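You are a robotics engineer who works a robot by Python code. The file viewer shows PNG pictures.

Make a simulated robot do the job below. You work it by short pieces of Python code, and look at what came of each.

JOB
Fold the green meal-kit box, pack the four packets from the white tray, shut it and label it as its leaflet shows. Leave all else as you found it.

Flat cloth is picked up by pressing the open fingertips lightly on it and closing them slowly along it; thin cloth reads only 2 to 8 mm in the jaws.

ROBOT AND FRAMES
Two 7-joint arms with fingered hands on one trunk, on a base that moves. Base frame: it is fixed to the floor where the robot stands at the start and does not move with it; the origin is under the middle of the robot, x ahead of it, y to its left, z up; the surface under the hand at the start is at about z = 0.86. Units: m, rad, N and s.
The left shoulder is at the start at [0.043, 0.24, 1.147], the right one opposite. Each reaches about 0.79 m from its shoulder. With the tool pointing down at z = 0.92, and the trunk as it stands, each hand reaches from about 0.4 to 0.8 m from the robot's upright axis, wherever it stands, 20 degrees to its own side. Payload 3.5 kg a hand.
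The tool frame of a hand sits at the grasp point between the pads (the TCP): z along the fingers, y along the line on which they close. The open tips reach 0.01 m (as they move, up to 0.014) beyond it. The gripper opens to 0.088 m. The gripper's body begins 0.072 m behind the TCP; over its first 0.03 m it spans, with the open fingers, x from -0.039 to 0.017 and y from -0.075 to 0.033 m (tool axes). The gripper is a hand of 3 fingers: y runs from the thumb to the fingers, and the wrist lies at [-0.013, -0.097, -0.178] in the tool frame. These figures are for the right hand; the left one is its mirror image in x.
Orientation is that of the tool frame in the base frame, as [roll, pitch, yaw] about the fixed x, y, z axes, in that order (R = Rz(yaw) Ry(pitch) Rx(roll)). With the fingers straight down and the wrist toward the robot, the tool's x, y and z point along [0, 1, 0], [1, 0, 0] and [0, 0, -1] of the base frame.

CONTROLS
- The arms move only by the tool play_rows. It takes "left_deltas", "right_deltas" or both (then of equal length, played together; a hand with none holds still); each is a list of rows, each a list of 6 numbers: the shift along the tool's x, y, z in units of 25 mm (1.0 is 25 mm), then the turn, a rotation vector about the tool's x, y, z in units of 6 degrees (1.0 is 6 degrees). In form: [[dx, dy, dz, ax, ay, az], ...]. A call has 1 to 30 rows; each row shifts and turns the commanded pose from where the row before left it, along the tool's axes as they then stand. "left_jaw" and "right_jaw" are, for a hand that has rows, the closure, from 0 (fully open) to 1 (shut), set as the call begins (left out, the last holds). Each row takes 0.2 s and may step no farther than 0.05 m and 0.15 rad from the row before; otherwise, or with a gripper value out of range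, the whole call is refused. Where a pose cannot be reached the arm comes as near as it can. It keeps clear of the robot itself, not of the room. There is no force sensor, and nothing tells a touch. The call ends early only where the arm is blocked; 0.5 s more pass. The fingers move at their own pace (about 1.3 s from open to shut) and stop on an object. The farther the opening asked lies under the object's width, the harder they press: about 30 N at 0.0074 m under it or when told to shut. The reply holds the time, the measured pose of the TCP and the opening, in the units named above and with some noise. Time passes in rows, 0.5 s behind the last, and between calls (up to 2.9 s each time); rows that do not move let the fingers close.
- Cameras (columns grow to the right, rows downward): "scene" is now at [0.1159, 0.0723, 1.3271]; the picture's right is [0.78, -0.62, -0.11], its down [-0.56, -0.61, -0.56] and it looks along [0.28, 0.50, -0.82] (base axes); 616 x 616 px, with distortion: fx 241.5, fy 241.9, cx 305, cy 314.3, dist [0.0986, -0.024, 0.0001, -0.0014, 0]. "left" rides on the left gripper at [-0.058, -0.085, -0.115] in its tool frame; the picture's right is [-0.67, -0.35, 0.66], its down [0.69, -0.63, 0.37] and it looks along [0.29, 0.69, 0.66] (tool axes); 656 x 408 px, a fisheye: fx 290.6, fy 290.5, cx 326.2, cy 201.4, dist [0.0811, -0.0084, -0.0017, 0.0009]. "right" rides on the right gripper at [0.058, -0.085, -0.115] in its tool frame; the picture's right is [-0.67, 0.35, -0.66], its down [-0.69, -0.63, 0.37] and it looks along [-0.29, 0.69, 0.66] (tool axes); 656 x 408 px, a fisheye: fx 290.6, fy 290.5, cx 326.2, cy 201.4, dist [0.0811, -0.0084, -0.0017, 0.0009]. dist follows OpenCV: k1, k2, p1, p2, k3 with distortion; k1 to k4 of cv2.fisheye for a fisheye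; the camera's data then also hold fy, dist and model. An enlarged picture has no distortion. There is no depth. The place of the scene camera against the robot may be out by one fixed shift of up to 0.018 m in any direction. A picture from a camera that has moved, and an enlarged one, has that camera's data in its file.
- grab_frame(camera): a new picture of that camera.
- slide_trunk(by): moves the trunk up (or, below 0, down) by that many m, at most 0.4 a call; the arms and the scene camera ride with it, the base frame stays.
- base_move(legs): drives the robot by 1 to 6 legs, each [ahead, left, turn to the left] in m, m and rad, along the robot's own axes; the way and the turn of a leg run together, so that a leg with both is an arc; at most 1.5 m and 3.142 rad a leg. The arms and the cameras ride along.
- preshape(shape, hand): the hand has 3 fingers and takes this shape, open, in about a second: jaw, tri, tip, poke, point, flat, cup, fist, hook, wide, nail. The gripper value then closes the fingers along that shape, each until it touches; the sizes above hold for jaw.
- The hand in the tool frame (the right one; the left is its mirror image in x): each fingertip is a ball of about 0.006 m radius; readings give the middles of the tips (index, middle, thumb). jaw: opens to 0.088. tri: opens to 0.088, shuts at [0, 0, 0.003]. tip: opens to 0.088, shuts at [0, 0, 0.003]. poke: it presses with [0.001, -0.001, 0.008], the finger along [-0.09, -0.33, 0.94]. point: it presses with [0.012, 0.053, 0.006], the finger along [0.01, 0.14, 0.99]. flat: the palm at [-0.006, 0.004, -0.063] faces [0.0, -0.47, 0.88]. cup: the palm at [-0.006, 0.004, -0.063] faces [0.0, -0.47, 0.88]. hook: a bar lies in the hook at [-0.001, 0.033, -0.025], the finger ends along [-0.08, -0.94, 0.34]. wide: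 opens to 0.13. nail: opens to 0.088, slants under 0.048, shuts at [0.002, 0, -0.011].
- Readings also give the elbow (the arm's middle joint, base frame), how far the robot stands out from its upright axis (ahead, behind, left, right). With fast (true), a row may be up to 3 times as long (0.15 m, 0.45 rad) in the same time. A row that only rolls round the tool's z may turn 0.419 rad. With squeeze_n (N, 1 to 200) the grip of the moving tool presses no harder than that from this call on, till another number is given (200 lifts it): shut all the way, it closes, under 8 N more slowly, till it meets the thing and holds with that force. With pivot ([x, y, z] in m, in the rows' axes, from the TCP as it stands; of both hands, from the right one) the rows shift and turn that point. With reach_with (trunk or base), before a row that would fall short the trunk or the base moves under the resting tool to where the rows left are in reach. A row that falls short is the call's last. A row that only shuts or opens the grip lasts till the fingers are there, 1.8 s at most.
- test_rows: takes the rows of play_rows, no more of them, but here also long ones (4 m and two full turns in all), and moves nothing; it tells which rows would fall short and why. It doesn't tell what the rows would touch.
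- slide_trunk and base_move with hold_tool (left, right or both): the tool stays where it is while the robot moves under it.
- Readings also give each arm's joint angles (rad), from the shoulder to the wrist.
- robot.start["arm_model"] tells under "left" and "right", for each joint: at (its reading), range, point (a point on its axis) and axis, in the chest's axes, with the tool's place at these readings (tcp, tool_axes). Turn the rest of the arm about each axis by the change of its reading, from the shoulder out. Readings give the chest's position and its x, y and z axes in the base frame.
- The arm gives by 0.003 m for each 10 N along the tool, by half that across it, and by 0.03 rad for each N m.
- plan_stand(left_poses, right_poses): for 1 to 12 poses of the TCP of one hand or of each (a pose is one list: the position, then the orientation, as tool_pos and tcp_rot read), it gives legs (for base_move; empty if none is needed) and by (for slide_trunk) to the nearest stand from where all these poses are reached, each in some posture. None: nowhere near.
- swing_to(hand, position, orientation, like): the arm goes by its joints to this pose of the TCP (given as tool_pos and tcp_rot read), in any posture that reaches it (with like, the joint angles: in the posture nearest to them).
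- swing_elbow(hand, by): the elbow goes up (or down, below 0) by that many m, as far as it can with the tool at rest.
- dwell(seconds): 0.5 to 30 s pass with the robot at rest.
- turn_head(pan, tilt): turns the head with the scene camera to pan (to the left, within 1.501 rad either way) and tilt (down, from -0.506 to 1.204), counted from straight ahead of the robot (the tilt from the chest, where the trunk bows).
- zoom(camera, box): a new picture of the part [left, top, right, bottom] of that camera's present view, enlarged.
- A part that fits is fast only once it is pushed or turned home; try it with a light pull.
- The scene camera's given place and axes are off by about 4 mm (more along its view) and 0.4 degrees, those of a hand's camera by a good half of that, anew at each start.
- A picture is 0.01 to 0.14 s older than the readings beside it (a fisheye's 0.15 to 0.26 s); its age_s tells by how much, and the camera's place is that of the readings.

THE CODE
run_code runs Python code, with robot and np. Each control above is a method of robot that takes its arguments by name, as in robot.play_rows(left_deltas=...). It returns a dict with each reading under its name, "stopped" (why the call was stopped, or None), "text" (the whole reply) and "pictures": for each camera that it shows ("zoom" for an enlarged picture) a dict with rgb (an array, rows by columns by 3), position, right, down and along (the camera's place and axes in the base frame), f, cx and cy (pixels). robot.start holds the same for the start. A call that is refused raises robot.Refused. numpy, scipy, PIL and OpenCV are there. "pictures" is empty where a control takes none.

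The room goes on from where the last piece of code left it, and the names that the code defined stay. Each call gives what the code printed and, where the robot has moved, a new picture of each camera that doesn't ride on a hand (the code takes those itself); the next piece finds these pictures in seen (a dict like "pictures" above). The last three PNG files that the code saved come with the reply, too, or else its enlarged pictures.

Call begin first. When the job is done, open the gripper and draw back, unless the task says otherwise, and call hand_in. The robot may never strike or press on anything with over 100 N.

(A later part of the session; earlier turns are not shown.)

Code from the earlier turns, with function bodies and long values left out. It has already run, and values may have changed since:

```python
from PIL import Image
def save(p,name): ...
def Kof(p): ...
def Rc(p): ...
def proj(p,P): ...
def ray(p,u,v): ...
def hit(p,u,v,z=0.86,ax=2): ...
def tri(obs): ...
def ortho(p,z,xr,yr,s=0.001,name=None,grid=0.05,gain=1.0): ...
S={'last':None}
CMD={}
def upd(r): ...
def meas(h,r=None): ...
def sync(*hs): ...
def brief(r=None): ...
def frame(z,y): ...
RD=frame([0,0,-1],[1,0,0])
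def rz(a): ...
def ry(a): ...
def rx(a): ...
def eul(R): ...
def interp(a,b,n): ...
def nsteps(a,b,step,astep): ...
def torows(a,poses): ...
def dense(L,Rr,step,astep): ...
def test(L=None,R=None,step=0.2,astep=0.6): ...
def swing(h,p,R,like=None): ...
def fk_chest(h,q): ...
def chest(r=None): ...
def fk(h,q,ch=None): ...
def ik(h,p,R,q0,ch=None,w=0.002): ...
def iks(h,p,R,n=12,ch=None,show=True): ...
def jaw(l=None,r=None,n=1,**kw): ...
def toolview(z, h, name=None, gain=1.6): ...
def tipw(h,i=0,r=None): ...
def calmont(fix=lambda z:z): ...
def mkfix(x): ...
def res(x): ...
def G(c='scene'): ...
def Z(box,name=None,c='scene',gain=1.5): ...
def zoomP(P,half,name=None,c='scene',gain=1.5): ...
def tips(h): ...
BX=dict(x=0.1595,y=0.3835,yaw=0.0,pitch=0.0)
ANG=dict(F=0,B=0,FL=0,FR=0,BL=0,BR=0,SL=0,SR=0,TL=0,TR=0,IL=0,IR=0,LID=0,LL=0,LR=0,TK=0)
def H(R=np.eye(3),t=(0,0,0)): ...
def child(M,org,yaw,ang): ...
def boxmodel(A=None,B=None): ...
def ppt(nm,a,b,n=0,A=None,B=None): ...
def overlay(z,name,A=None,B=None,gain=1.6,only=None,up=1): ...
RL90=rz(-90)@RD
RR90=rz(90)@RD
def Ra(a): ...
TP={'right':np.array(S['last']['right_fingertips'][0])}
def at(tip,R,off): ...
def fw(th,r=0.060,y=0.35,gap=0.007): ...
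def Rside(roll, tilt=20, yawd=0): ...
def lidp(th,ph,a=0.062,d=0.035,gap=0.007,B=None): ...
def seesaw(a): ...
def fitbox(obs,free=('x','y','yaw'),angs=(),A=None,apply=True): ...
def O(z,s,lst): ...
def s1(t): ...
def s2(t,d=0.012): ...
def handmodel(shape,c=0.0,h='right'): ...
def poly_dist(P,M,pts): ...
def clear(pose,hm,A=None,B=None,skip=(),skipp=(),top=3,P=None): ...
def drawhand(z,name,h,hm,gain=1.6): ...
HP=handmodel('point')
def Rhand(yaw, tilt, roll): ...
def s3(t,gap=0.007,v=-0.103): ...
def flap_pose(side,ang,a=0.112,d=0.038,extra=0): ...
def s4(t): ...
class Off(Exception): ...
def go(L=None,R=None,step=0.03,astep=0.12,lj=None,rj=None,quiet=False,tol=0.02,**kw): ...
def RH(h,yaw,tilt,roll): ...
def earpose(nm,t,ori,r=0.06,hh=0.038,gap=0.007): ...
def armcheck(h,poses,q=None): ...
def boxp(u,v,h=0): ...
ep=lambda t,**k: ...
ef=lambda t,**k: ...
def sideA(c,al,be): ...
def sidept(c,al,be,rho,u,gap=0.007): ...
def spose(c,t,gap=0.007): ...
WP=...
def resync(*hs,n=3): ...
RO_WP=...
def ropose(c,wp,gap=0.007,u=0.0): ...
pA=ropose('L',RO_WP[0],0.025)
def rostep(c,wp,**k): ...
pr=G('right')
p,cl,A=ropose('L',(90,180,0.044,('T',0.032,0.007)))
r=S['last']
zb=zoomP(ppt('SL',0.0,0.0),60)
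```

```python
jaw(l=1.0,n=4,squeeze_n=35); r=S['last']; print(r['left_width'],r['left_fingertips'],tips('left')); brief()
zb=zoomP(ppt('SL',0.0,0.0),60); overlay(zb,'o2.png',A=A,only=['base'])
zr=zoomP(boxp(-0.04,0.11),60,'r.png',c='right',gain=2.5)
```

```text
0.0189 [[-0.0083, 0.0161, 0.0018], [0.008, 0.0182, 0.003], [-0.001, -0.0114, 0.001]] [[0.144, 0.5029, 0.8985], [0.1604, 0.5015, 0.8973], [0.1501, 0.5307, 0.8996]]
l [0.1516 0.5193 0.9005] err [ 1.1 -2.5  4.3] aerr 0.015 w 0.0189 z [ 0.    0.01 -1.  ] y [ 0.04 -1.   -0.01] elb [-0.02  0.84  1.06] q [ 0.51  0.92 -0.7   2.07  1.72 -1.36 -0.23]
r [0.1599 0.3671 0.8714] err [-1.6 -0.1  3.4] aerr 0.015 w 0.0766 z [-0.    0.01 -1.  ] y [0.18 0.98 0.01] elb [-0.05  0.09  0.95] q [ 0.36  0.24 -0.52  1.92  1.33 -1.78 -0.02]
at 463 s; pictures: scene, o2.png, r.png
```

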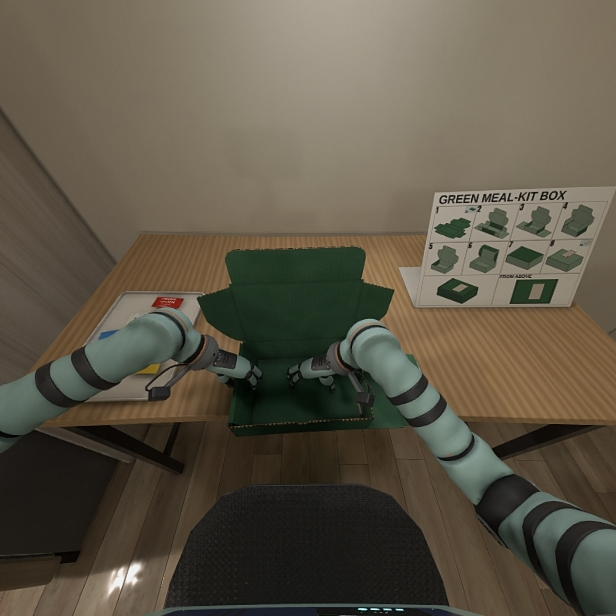

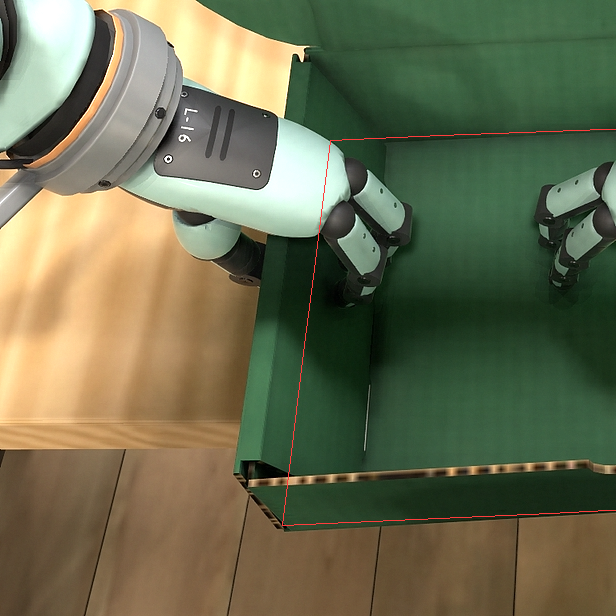

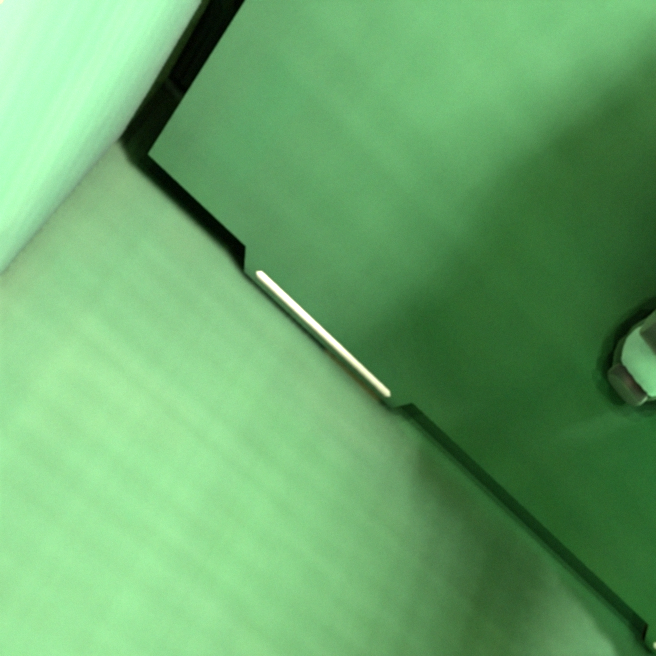

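```python
zb=zoomP(boxp(-0.08,0.125,0.05),22,'z1.png',gain=2.2)
p,R=CMD['left']
go(L=[(p+[0,-0.002,0.006],R)],step=0.002); r=S['last']; print(r['left_width'],r['left_fingertips'],tips('left'))
zb=zoomP(boxp(-0.08,0.125,0.05),22,'z2.png',gain=2.2)
zr=zoomP(boxp(-0.04,0.11),60,'r.png',c='right',gain=2.5)
```

```text
l [0.1506 0.5183 0.9006] err [ 0.1 -1.5 -1.6] aerr 0.011 w 0.0172 z [ 0.    0.02 -1.  ] y [ 0.05 -1.   -0.02] elb [-0.02  0.84  1.06] q [ 0.52  0.92 -0.7   2.08  1.71 -1.36 -0.21]
r [0.1611 0.3671 0.873 ] err [-0.4 -0.1  5. ] aerr 0.013 w 0.0764 z [ 0.    0.01 -1.  ] y [0.17 0.98 0.01] elb [-0.05  0.09  0.95] q [ 0.36  0.24 -0.52  1.93  1.33 -1.78 -0.02]
0.0172 [[-0.0077, 0.0134, 0.0023], [0.008, 0.0147, 0.0021], [-0.0005, -0.0123, 0.002]] [[0.1435, 0.5046, 0.898], [0.1593, 0.504, 0.8983], [0.1495, 0.5306, 0.8988]]
at 466 s; pictures: scene, z1.png, z2.png, r.png
```

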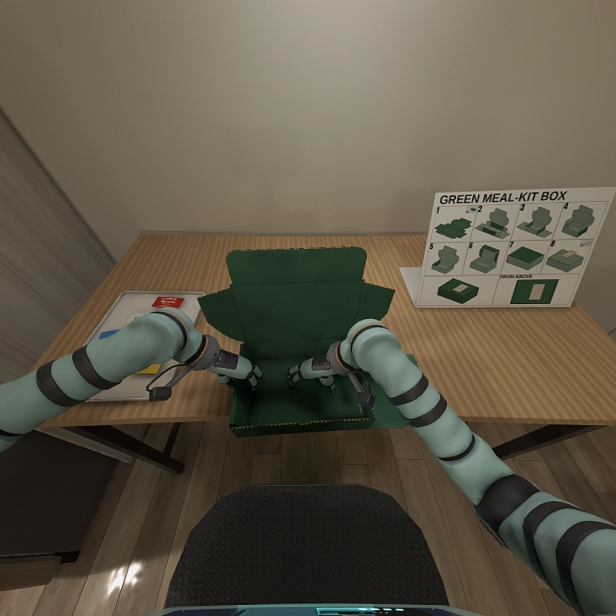

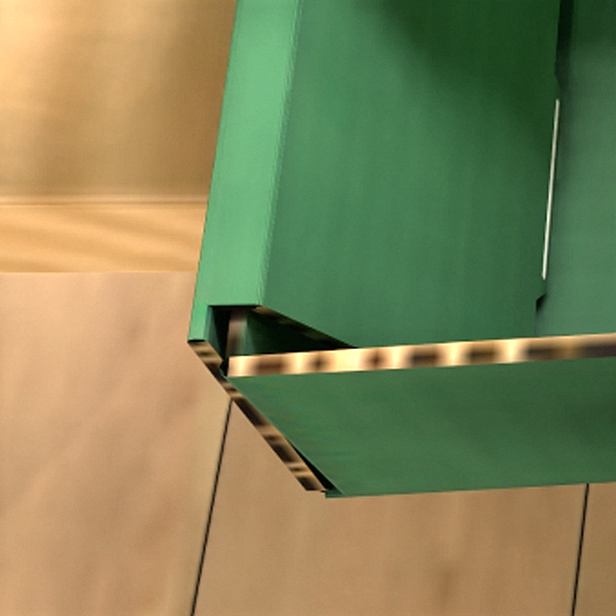

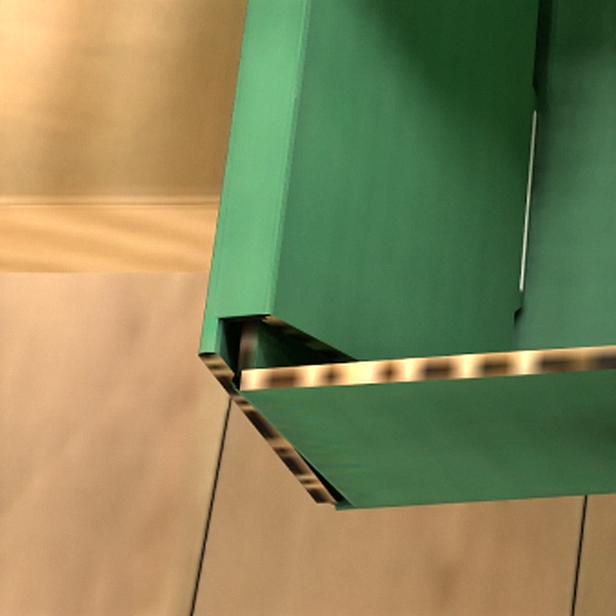

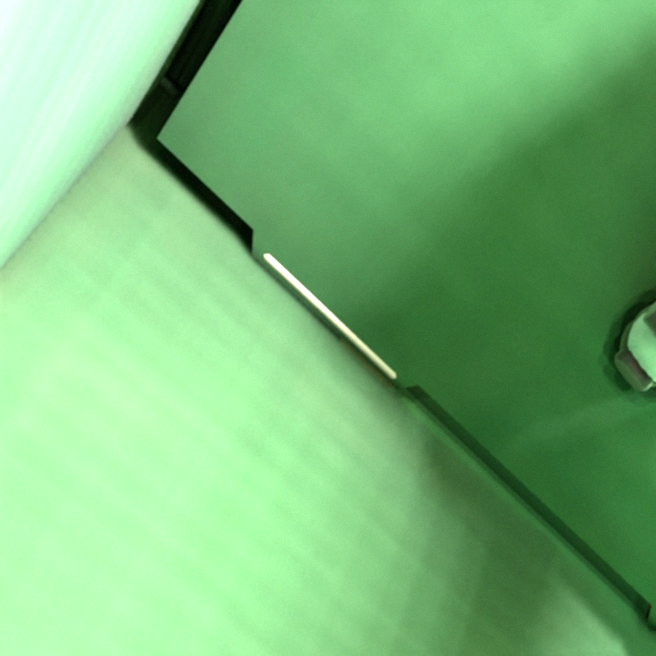

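```python
p,R=CMD['left']
for a in (4,8,12):
    Rn=rz(BX['yaw'])@rx(-a)@rz(-BX['yaw'])@R
    go(L=[(p+[0,0.0,0.001],Rn)],astep=0.03,quiet=True); r=S['last']; print(a,np.round(Rn[:,2],2),r['left_width'],r['left_fingertips'],np.round((meas('left')[0]-CMD['left'][0])*1000,1))
    if r['left_width']<0.009: break
zb=zoomP(boxp(-0.08,0.125,0.05),22,'z2.png',gain=2.2)
zr=zoomP(boxp(-0.04,0.11),60,'r.png',c='right',gain=2.5)
```

```text
4 [ 0.   -0.04 -1.  ] 0.0155 [[-0.0082, 0.0116, 0.0019], [0.0078, 0.0121, 0.0009], [-0.0016, -0.0092, 0.0013]] [ 0.4  0.4 -2.7]
8 [ 0.   -0.11 -0.99] 0.0104 [[-0.0025, 0.0099, 0.0018], [0.0081, 0.0108, 0.0029], [0.0003, -0.0056, 0.0]] [-1.1  0.7 -2.9]
12 [ 0.01 -0.18 -0.98] 0.0104 [[-0.0015, 0.0099, 0.0027], [0.0089, 0.0113, 0.0036], [0.0003, -0.0056, 0.0]] [ 1.3  2.3 -2. ]
at 470 s; pictures: scene, z2.png, r.png
```

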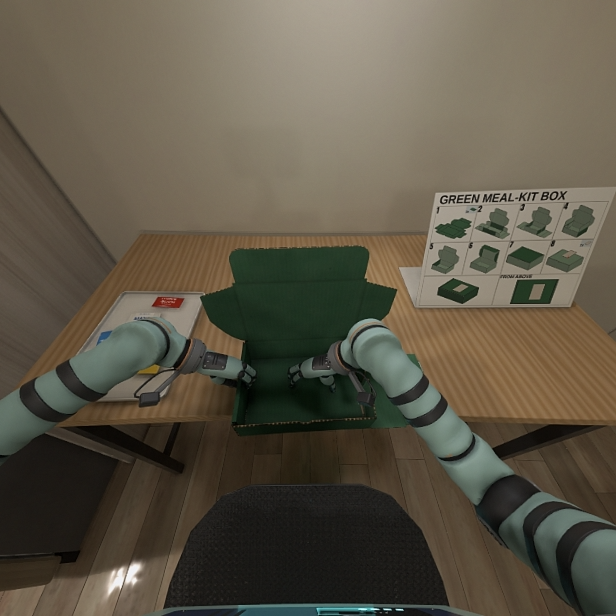

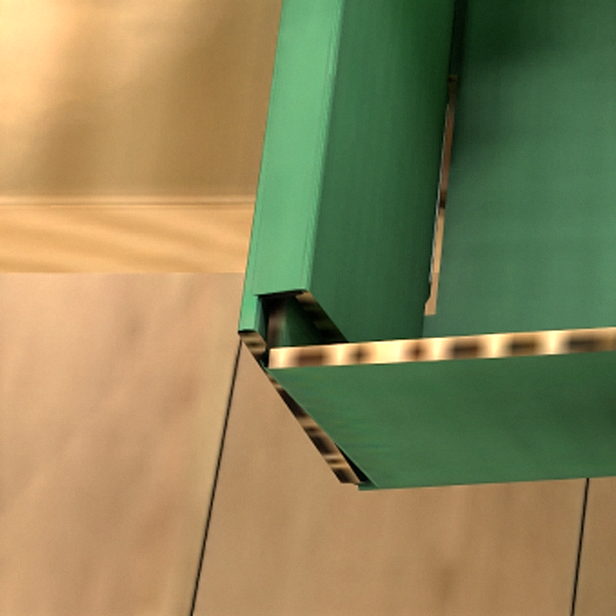

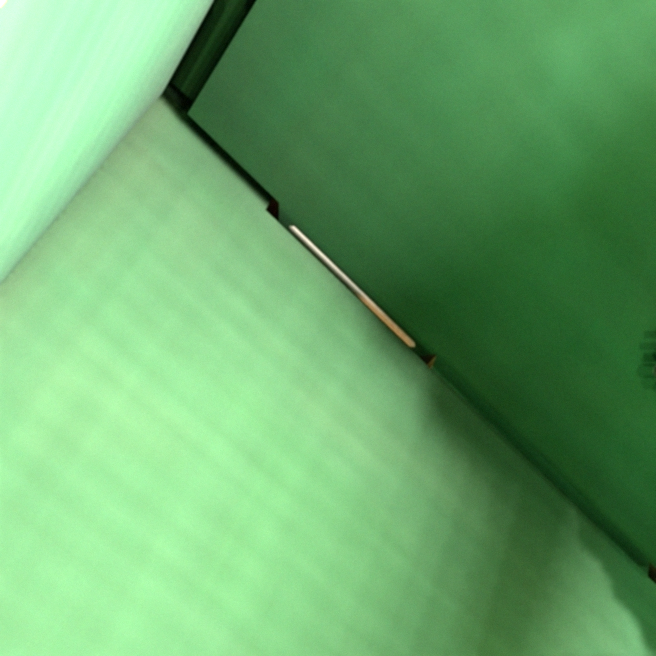

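```python
for a in (6,0,-3):
    Rn=rz(BX['yaw'])@rx(-a)@rz(-BX['yaw'])@R
    go(L=[(p+[0,0.0,-0.002 if a<=0 else 0],Rn)],astep=0.04,quiet=True); r=S['last']; print(a,r['left_width'],r['left_fingertips'],np.round((meas('left')[0]-CMD['left'][0])*1000,1))
zr=zoomP(boxp(-0.04,0.11),60,'r1.png',c='right',gain=2.5)
jaw(l=0.8,n=3,squeeze_n=200); jaw(l=0.55,n=3); print(S['last']['left_width'])
zb=zoomP(boxp(0,0.125,0.03),60,'z2.png',gain=2.0)
zr=zoomP(boxp(-0.02,0.11),70,'r2.png',c='right',gain=2.5)
```

```text
6 0.0088 [[-0.0049, 0.0101, 0.0023], [0.0085, 0.0103, 0.0028], [-0.0002, -0.0057, -0.0002]] [ 2.2  1.5 -2.6]
0 0.0085 [[-0.0041, 0.0104, 0.0019], [0.0085, 0.0103, 0.0028], [-0.0002, -0.0057, -0.0002]] [-0.   0.1 -0.5]
-3 0.0085 [[-0.0048, 0.0091, 0.0023], [0.0088, 0.0099, 0.0017], [0.0005, -0.0062, 0.0013]] [-0.  -0.4 -0.6]
0.0381
at 477 s; pictures: scene, r1.png, z2.png, r2.png
```

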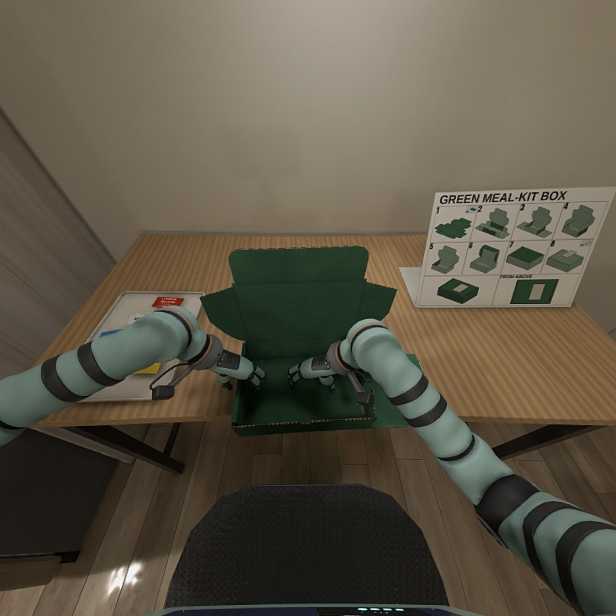

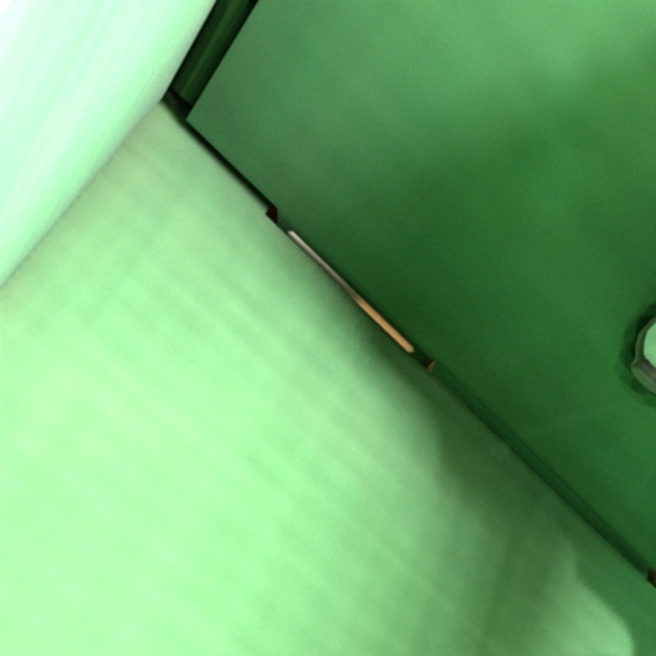

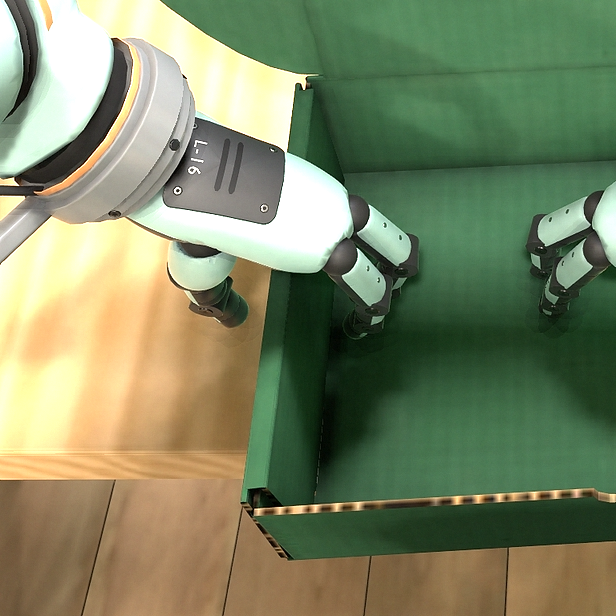

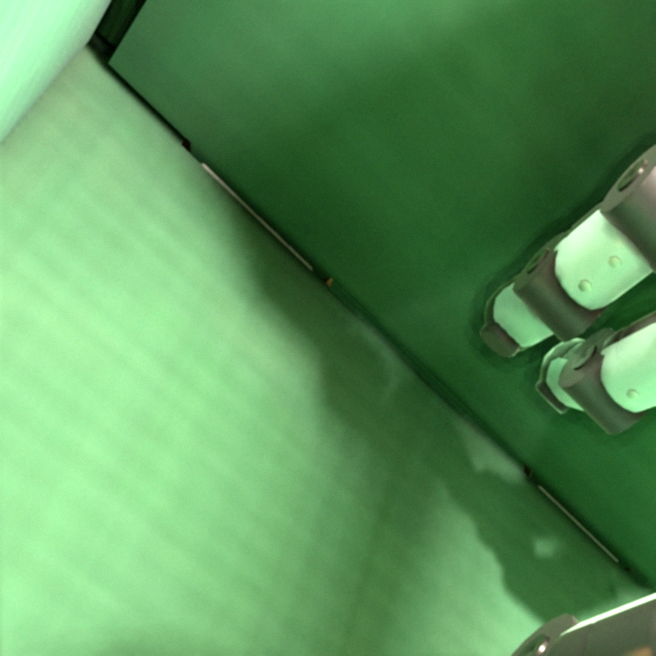

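```python
p,R=CMD['left']; pr_,Rr_=CMD['right']
go(L=[(p+[0,0,0.075],RL90),([0.12,0.66,1.03],RL90)],R=[(pr_+[0,0,0.11],Rr_),([0.10,0.12,1.03],RR90)],step=0.02,quiet=True)
resync('left','right')
upd(robot.preshape(shape='point',hand='right')); jaw(l=0.1)
ANG.update(SL=90,TL=90,IL=90,F=89,B=88)
zb=Z([185,235,455,505]); overlay(zb,'o3.png',up=1.5)
Image.fromarray(np.clip(zb['rgb']*1.7,0,255).astype(np.uint8)).resize((924,924),Image.BICUBIC).save('z1.png')
```

```text
at 486 s; pictures: scene, o3.png, z1.png
```

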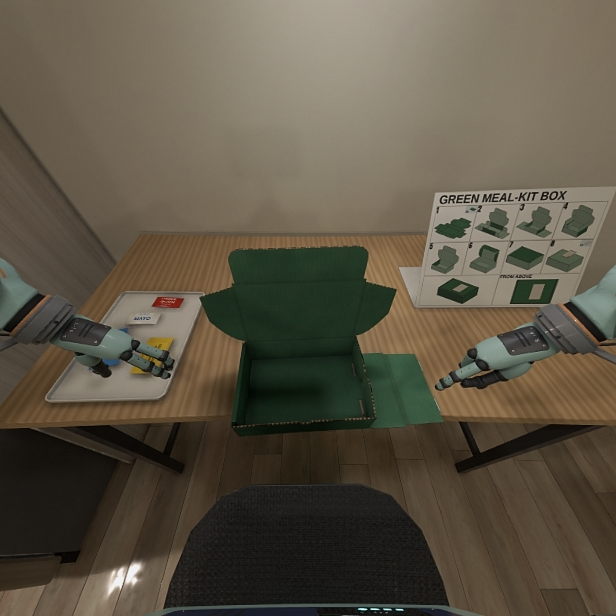

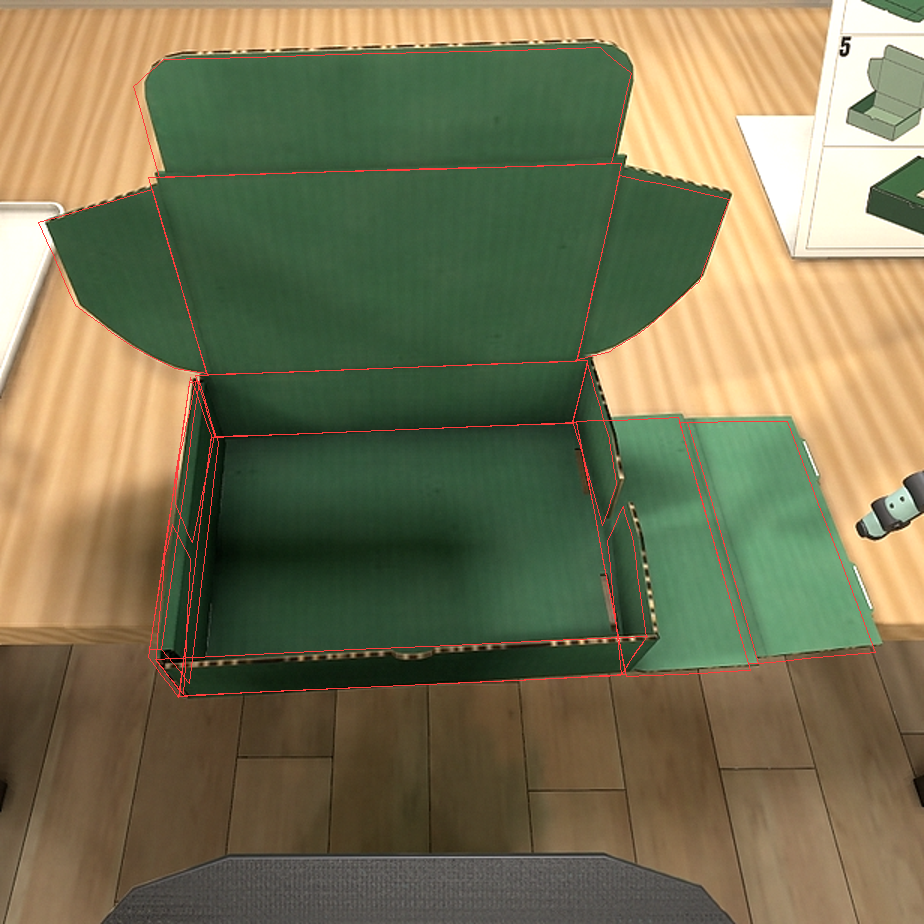

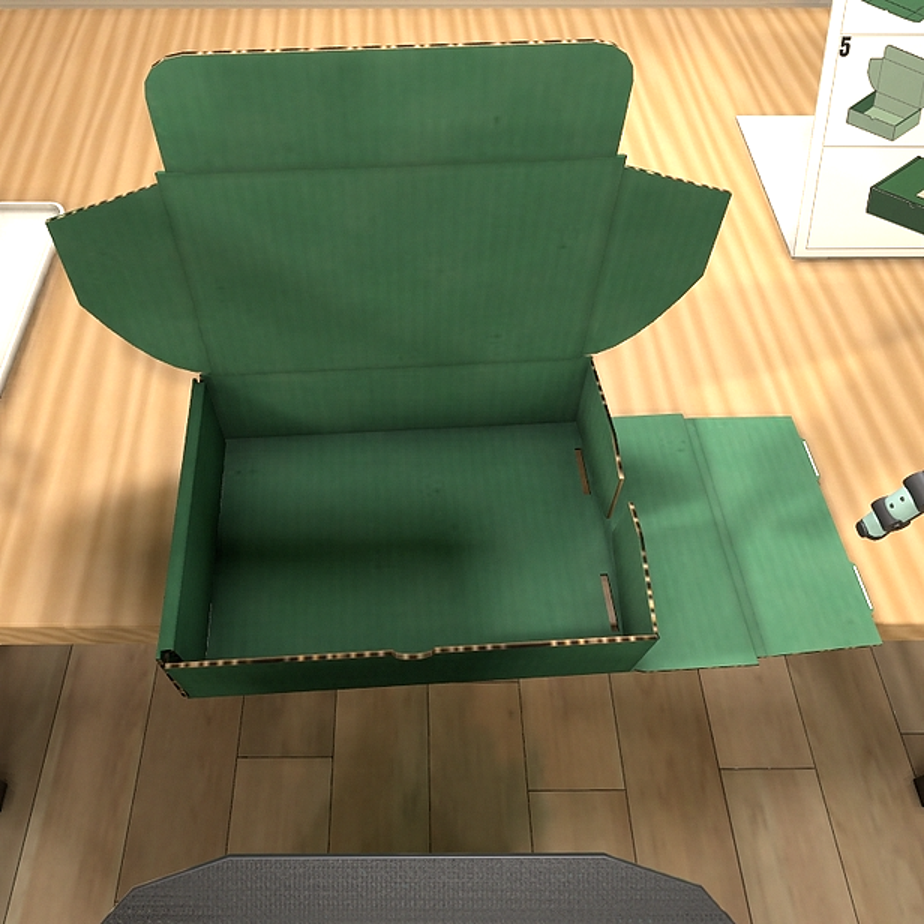

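```python
fitbox(O(zb,1.5,[('base',0.0635,-0.1275,578,449),('base',0.0285,-0.1275,588,493),('base',-0.0285,-0.1275,604,574),('LID',0.169,-0.1225,626,156),('LID',0.169,0.1225,156,173),('LR',0.065,0.14,731,193),('LL',0.065,-0.14,47,221),('F',0.074,0.13,657,636),('F',0.074,-0.13,163,665),('IR',0.073,0.081,791,417),('IR',0.073,-0.081,881,644),('BR',0.082,0.056,620,478),('FR',0.082,-0.056,632,504)]),angs=('B','LID','LR','F','BR','FR'))
p=G(); print('edge',hit(zb,900/1.5,624/1.5,0.861),hit(zb,80/1.5,627/1.5,0.861))
RLh=rz(-80)@RD; hl=boxp(0.005,0.025); hl[2]=0.868
print(clear((hl,RLh),handmodel('jaw',0.1,'left'),skipp=('base',),top=4))
go(L=[(hl+[0,0.08,0.13],RLh),(hl+[0,0,0.11],RLh),(hl+[0,0,0.015],RLh)],step=0.02,quiet=True)
go(L=[(hl,RLh)],step=0.004,quiet=True); print(tips('left'))
TP['right']=np.array(S['last']['right_fingertips'][0]); print(TP)
WP[0,3]=-0.077; WP[1,3]=-0.075
p0=spose('R',0,0.02)[0]
appr=[at([0.04,0.16,0.96],RH('right',45,50,-45),TP['right']),at([0.03,0.19,0.88],RH('right',25,25,-60),TP['right']),(p0[0]+[-0.045,0,0],p0[1]),p0]
for t in np.arange(0,6.1,1):
    p,A=spose('R',t); print(t,clear(p,HP,A=A,skip=('Itip','I'),top=2))
print(p0[0]+p0[1]@TP['right'])
r=test(R=appr+[spose('R',t)[0] for t in range(7)])
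if 'every row is in reach' in r['text']:
    go(R=appr,step=0.02)
    zb=zoomP(ppt('SR',0.04,-0.04),70); overlay(zb,'o1.png'); save(G('right'),'r.png')
```

```text
{'x': 0.1568, 'y': 0.388, 'yaw': 2.7707} {'B': 86.8, 'LID': 0.1, 'LR': -0.7, 'F': 86.2, 'BR': 86.6, 'FR': 84.1} res mm [ 0.6 -0.7  0.   0.1  0.5  0.3 -0.3  0.1 -0.3  0.2  0.5 -0.3 -0.9 -0.6
 -0.3  0.4  0.5 -0.2 -0.5 -0.5  0.1  0.7  0.   0.   0.  -0.2]
edge [0.1026221  0.07961829 0.861     ] [0.1038398  0.59014179 0.861     ]
[(-0.002, 'table', 'Mtip'), (0.0331, 'IL', 'wrist'), (0.0331, 'TL', 'wrist'), (0.0364, 'SL', 'wrist')]
[[0.1642, 0.3666, 0.8677], [0.1786, 0.3703, 0.8696], [0.153, 0.4585, 0.8694]]
{'right': array([0.0119, 0.0531, 0.0003]), 'left': array([-0.0105,  0.0514,  0.0005])}
0.0 [(0.0098, 'IR', 'M'), (0.0192, 'SR', 'Ttip')]
1.0 [(0.013, 'IR', 'M'), (0.0233, 'SR', 'Ttip')]
2.0 [(0.0264, 'IR', 'M'), (0.0338, 'TR', 'Ttip')]
3.0 [(0.0345, 'IR', 'Ttip'), (0.053, 'TR', 'Ttip')]
4.0 [(0.0348, 'IR', 'Ttip'), (0.0525, 'TR', 'Ttip')]
5.0 [(0.0272, 'IR', 'Ttip'), (0.0355, 'TR', 'thumb')]
6.0 [(0.0104, 'IR', 'M'), (0.0104, 'TR', 'M')]
[0.08922461 0.1915375  0.842     ]
every row is in reach
right fingertips at the last pose, as now bent (base frame): [[0.149, 0.306, 0.952], [0.166, 0.232, 0.972], [0.145, 0.273, 0.962]]
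l [0.1607 0.4136 0.8732] err [0.1 0.4 5.2] aerr 0.017 w 0.079 z [ 0.   -0.02 -1.  ] y [ 0.18 -0.98  0.02] elb [0.02 0.77 1.03] q [ 0.64  0.66 -0.92  1.96  1.36 -1.24  0.08]
r [0.0899 0.1401 0.8264] err [-4.3  0.8 -1.2] aerr 0.005 w 0.0 z [0.99 0.1  0.  ] y [-0.09  0.88  0.47] elb [-0.29  0.15  0.95] q [-0.43 -0.03  0.31  1.55  2.66 -1.64 -2.83]
at 496 s; pictures: scene, o1.png, r.png
```

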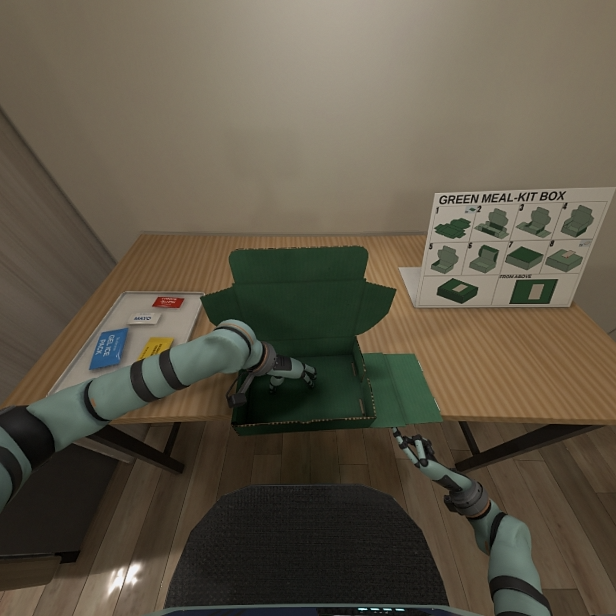

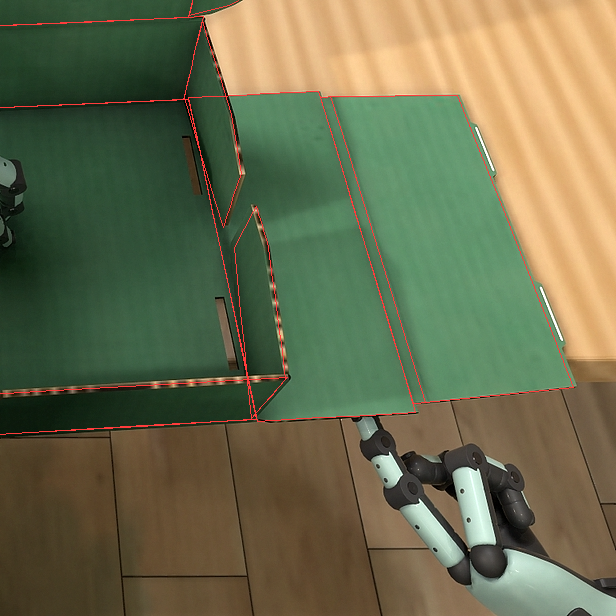

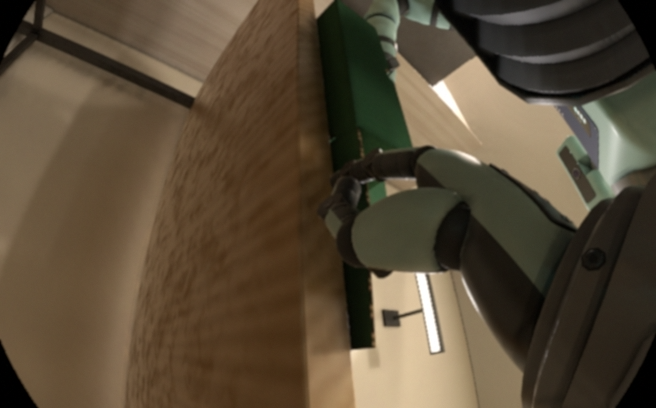

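```python
resync('right'); go(R=[spose('R',0,0.015)[0]],quiet=True); print(tipw('right'))
go(R=[spose('R',t)[0] for t in np.arange(0,1.6,0.25)],step=0.006,astep=0.06,quiet=True)
zb=zoomP(ppt('SR',0.0,0.0),80); overlay(zb,'o1.png',A=spose('R',1.5)[1])
go(R=[spose('R',t)[0] for t in np.arange(1.75,3.6,0.25)],step=0.006,astep=0.06)
zb=zoomP(ppt('SR',0.0,0.0),80); overlay(zb,'o2.png',A=spose('R',3.5)[1])
```

```text
[0.09278045 0.19062046 0.84729838]
l [0.1597 0.413  0.8707] err [-0.9 -0.2  2.7] aerr 0.012 w 0.0785 z [ 0.   -0.01 -1.  ] y [ 0.18 -0.98  0.01] elb [0.02 0.77 1.03] q [ 0.65  0.66 -0.92  1.96  1.37 -1.25  0.08]
r [0.1601 0.1824 0.9573] err [ 4.  -2.8 -0.4] aerr 0.003 w 0.0806 z [ 0.46  0.7  -0.55] y [-0.37  0.71  0.6 ] elb [-0.16 -0.06  1.  ] q [-0.02  0.72 -0.06  1.86  2.58 -1.43 -1.64]
at 507 s; pictures: scene, o1.png, o2.png
```

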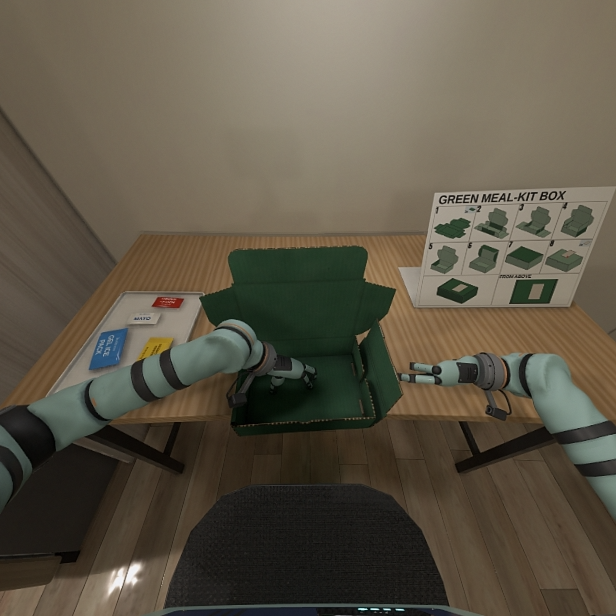

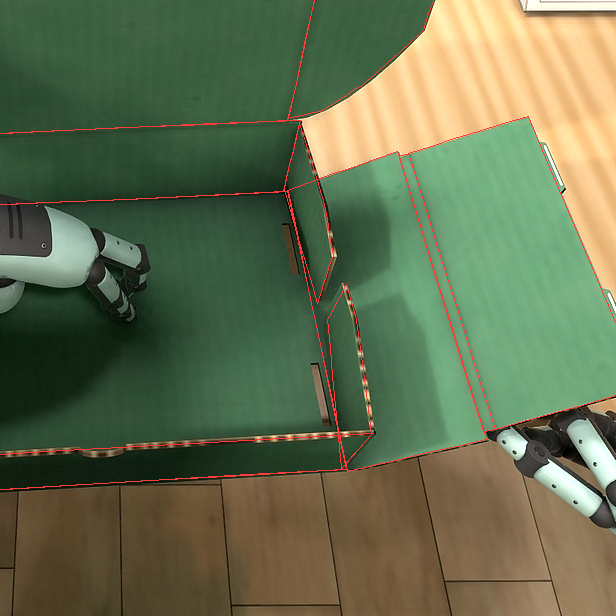

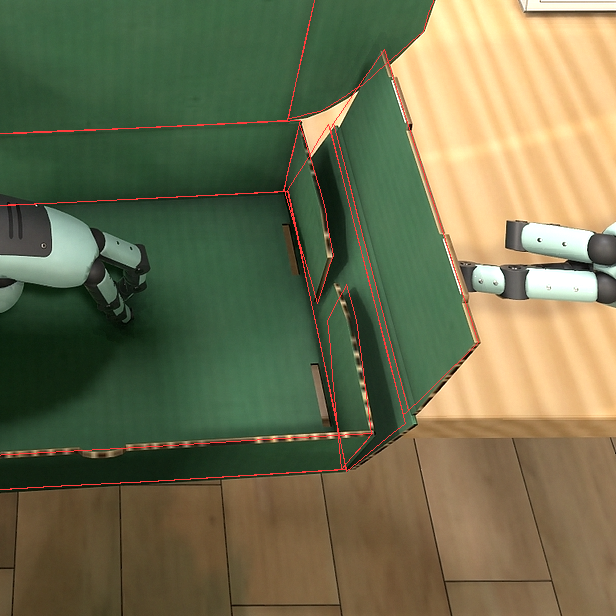

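```python
go(R=[spose('R',t)[0] for t in np.arange(3.75,5.1,0.25)]+[spose('R',t)[0] for t in np.arange(5.2,6.1,0.2)],step=0.006,astep=0.06)
zb=zoomP(ppt('SR',0.0,0.0),80); overlay(zb,'o1.png',A=spose('R',6)[1])
Rr=spose('R',5)[0][1]
go(R=[spose('R',5.5)[0],at(sidept('R',82,58,0.13,-0.015),Rr,TP['right']),at(sidept('R',70,48,0.13,-0.015),Rr,TP['right']),at(sidept('R',55,38,0.13,-0.015),Rr,TP['right']),at(sidept('R',50,30,0.13,-0.015,0.035),Rr,TP['right'])],step=0.008,quiet=True)
go(R=[at(tipw('right')+[0,-0.03,0.03],RH('right',88,55,0),TP['right'])],quiet=True)
pA=ropose('R',RO_WP[0],0.025)
upd(robot.preshape(shape='jaw',hand='right')); jaw(r=pA[1]); S['cR']=pA[1]
resync('right')
zb=zoomP(ppt('SR',0.0,0.0),80); overlay(zb,'o2.png',A=sideA('R',60,48))
test(R=[pA[0]]+[ropose('R',wp)[0] for wp in RO_WP])
```

```text
l [0.1596 0.4131 0.8707] err [-1.  -0.1  2.7] aerr 0.010 w 0.0782 z [ 0.   -0.01 -1.  ] y [ 0.18 -0.98  0.01] elb [0.02 0.77 1.03] q [ 0.65  0.66 -0.92  1.96  1.37 -1.25  0.08]
r [0.1647 0.2568 0.9346] err [ 4.  -0.5  2.8] aerr 0.006 w 0.0 z [ 0.01  0.41 -0.91] y [0.04 0.91 0.41] elb [-0.06 -0.08  1.05] q [ 0.38  0.93 -0.55  1.96  2.12 -1.11 -0.75]
every row is in reach
right fingertips at the last pose, as now bent (base frame): [[0.154, 0.304, 0.897], [0.168, 0.306, 0.898], [0.163, 0.216, 0.895]]
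at 520 s; pictures: scene, o1.png, o2.png
```

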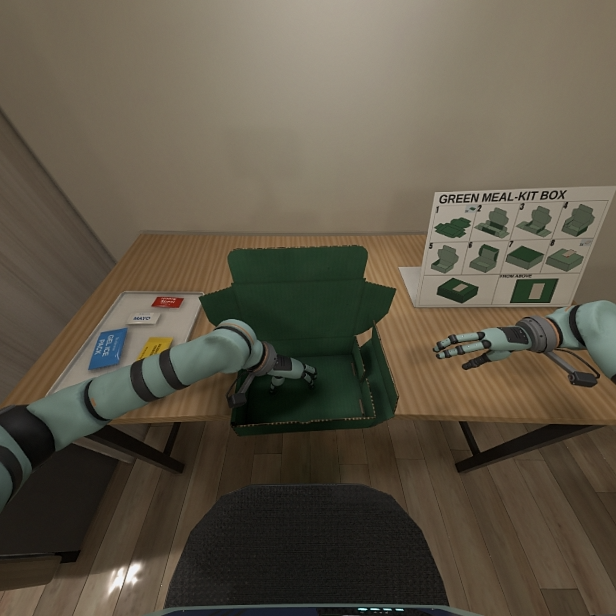

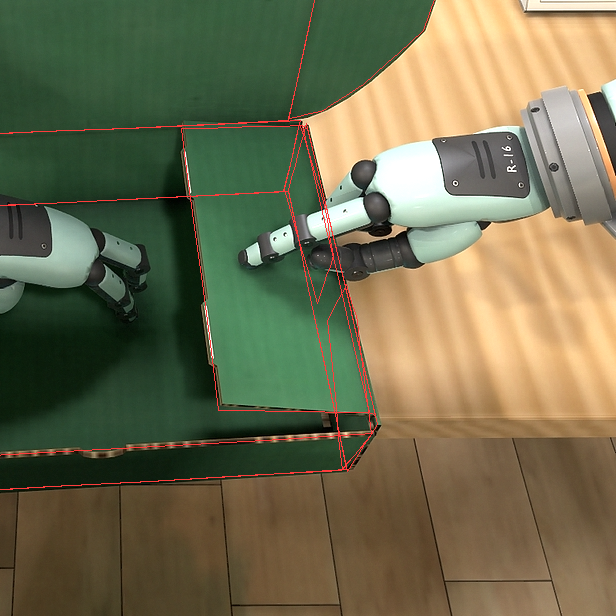

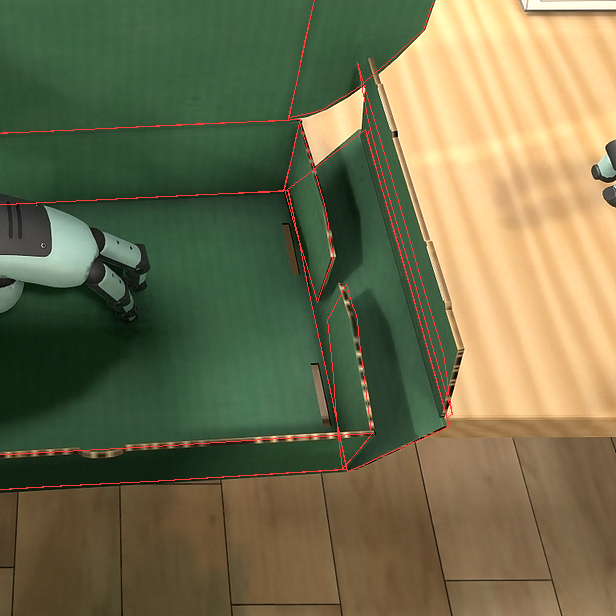

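```python
go(R=[pA[0]],step=0.015,quiet=True)
for wp in RO_WP[:7]: A=rostep('R',wp)
zb=zoomP(ppt('SR',0.0,0.0),80); overlay(zb,'o1.png',A=A)
for wp in RO_WP[7:]: A=rostep('R',wp)
zb=zoomP(ppt('SR',0.0,0.0),60); overlay(zb,'o2.png',A=A,only=['base'])
zr=zoomP(boxp(-0.02,-0.11),70,'r2.png',c='left',gain=2.5)
```

```text
(60, 48) c 0.13 w 0.0775 err [-0.2 -0.9  1.3] [[0.0048, 0.0447, 0.0038], [-0.0092, 0.0447, 0.0028], [0.0001, -0.0456, 0.0035]]
(76, 52) c 0.13 w 0.077 err [-2.1 -1.6  0.7] [[0.0048, 0.0447, 0.0038], [-0.0093, 0.044, 0.0031], [0.0001, -0.0456, 0.0035]]
(90, 60) c 0.13 w 0.0772 err [-1.3 -0.5  0.4] [[0.0048, 0.0447, 0.0038], [-0.0093, 0.044, 0.0031], [0.0001, -0.0456, 0.0035]]
(90, 80) c 0.29 w 0.0674 err [-2.5 -1.6  1.4] [[0.0051, 0.0379, 0.0034], [-0.0095, 0.0399, 0.0026], [-0.0003, -0.0355, 0.003]]
(90, 100) c 0.38 w 0.0565 err [-1.8 -0.9  1. ] [[0.0046, 0.0338, 0.0038], [-0.0087, 0.0333, 0.003], [-0.0003, -0.0349, 0.0023]]
(90, 118) c 0.45 w 0.0485 err [-2.4  0.6  2. ] [[0.0046, 0.0301, 0.0029], [-0.0094, 0.031, 0.0023], [-0.0003, -0.0307, 0.0017]]
(90, 134) c 0.55 w 0.0414 err [-1.5 -0.5  1.4] [[0.0053, 0.0277, 0.003], [-0.0085, 0.0291, 0.0031], [-0.0006, -0.0247, 0.0036]]
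(90, 148) c 0.64 w 0.037 err [-2.6 -0.2  2.2] [[0.0047, 0.0249, 0.0031], [-0.0097, 0.0265, 0.003], [-0.0002, -0.0201, 0.0017]]
(90, 160) c 0.73 w 0.0335 err [-2.5  0.   2.1] [[0.0049, 0.0228, 0.0031], [-0.0086, 0.0238, 0.0024], [-0.0005, -0.0169, 0.0012]]
(90, 170) c 0.81 w 0.0207 err [-0.4  1.3  3.5] [[0.0051, 0.0185, 0.003], [-0.0091, 0.0175, 0.0024], [0.0016, -0.011, 0.0004]]
at 538 s; pictures: scene, o1.png, o2.png, r2.png
```

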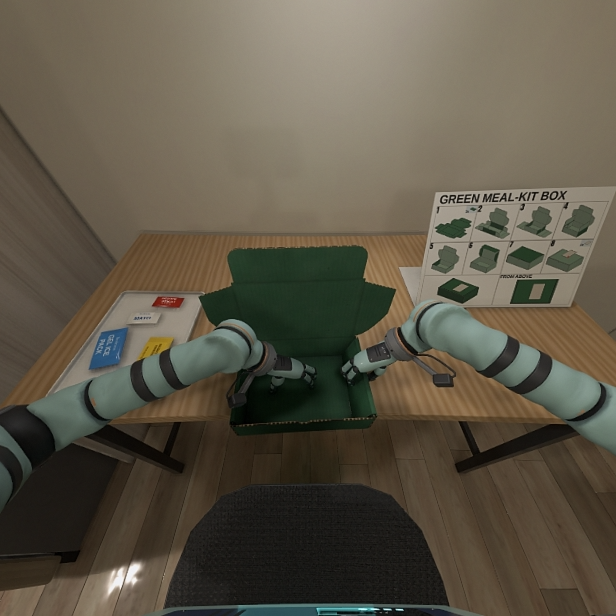

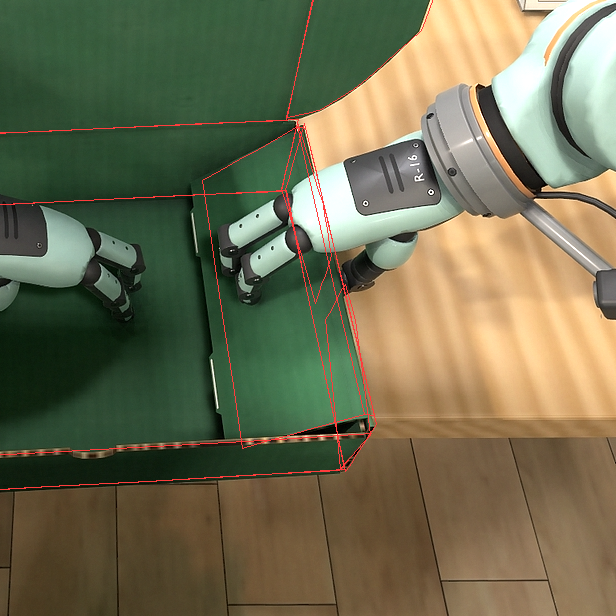

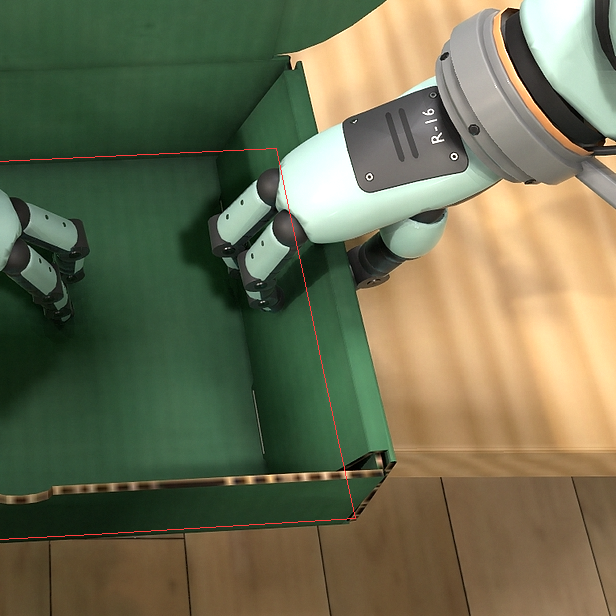

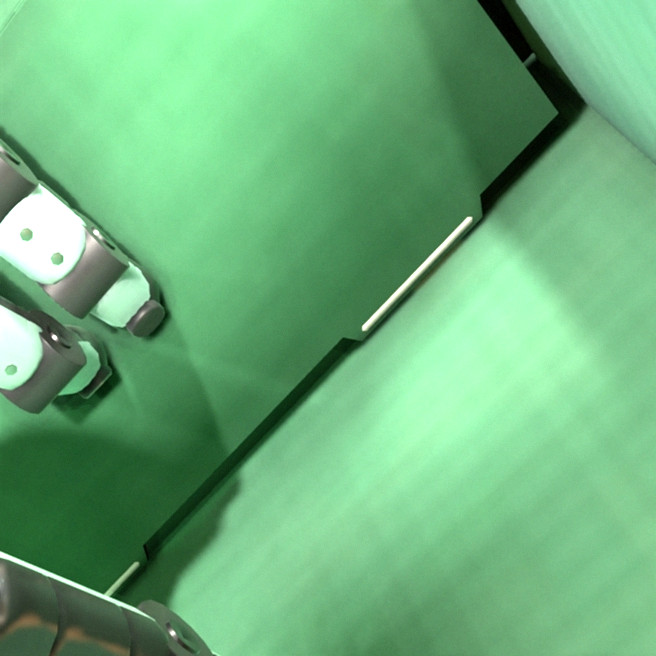

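```python
p,cl,A=ropose('R',(90,180,0.044,('T',0.032,0.007))); p,R=p
p=p+[0,0.001,0.0055]
go(R=[(p,R)],step=0.003,quiet=True)
jaw(r=1.0,n=3,squeeze_n=30); r=S['last']; print(r['right_width'],r['right_fingertips'],np.round((meas('right')[0]-CMD['right'][0])*1000,1))
for a in (4,8,12,15):
    Rn=rz(BX['yaw'])@rx(a)@rz(-BX['yaw'])@R
    go(R=[(p+[0,0.0,0.001],Rn)],astep=0.03,quiet=True); r=S['last']; print(a,np.round(Rn[:,2],2),r['right_width'],r['right_fingertips'],np.round((meas('right')[0]-CMD['right'][0])*1000,1))
    if r['right_width']<0.011: break
zb=zoomP(boxp(-0.08,-0.125,0.05),22,'z2.png',gain=2.2)
zr=zoomP(boxp(-0.02,-0.11),70,'r2.png',c='left',gain=2.5)
```

```text
0.0163 [[-0.0002, 0.0153, 0.0034], [-0.0089, 0.0156, 0.0031], [-0.0003, -0.0119, 0.0022]] [-2.9  0.6  1.2]
4 [-0.    0.04 -1.  ] 0.0152 [[0.0023, 0.0144, 0.0028], [-0.0103, 0.0148, 0.0024], [-0.0015, -0.0109, 0.0007]] [-1.3 -1.6  0.8]
8 [-0.01  0.11 -0.99] 0.0122 [[0.0065, 0.0102, 0.0015], [-0.0087, 0.0105, 0.0015], [0.0011, -0.007, 0.0004]] [-1.6 -2.4  1.1]
12 [-0.01  0.18 -0.98] 0.0082 [[0.0065, 0.0094, 0.003], [-0.0093, 0.0093, 0.0035], [0.0, -0.0059, -0.0002]] [-1.4 -2.1  0.7]
at 544 s; pictures: scene, z2.png, r2.png
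```

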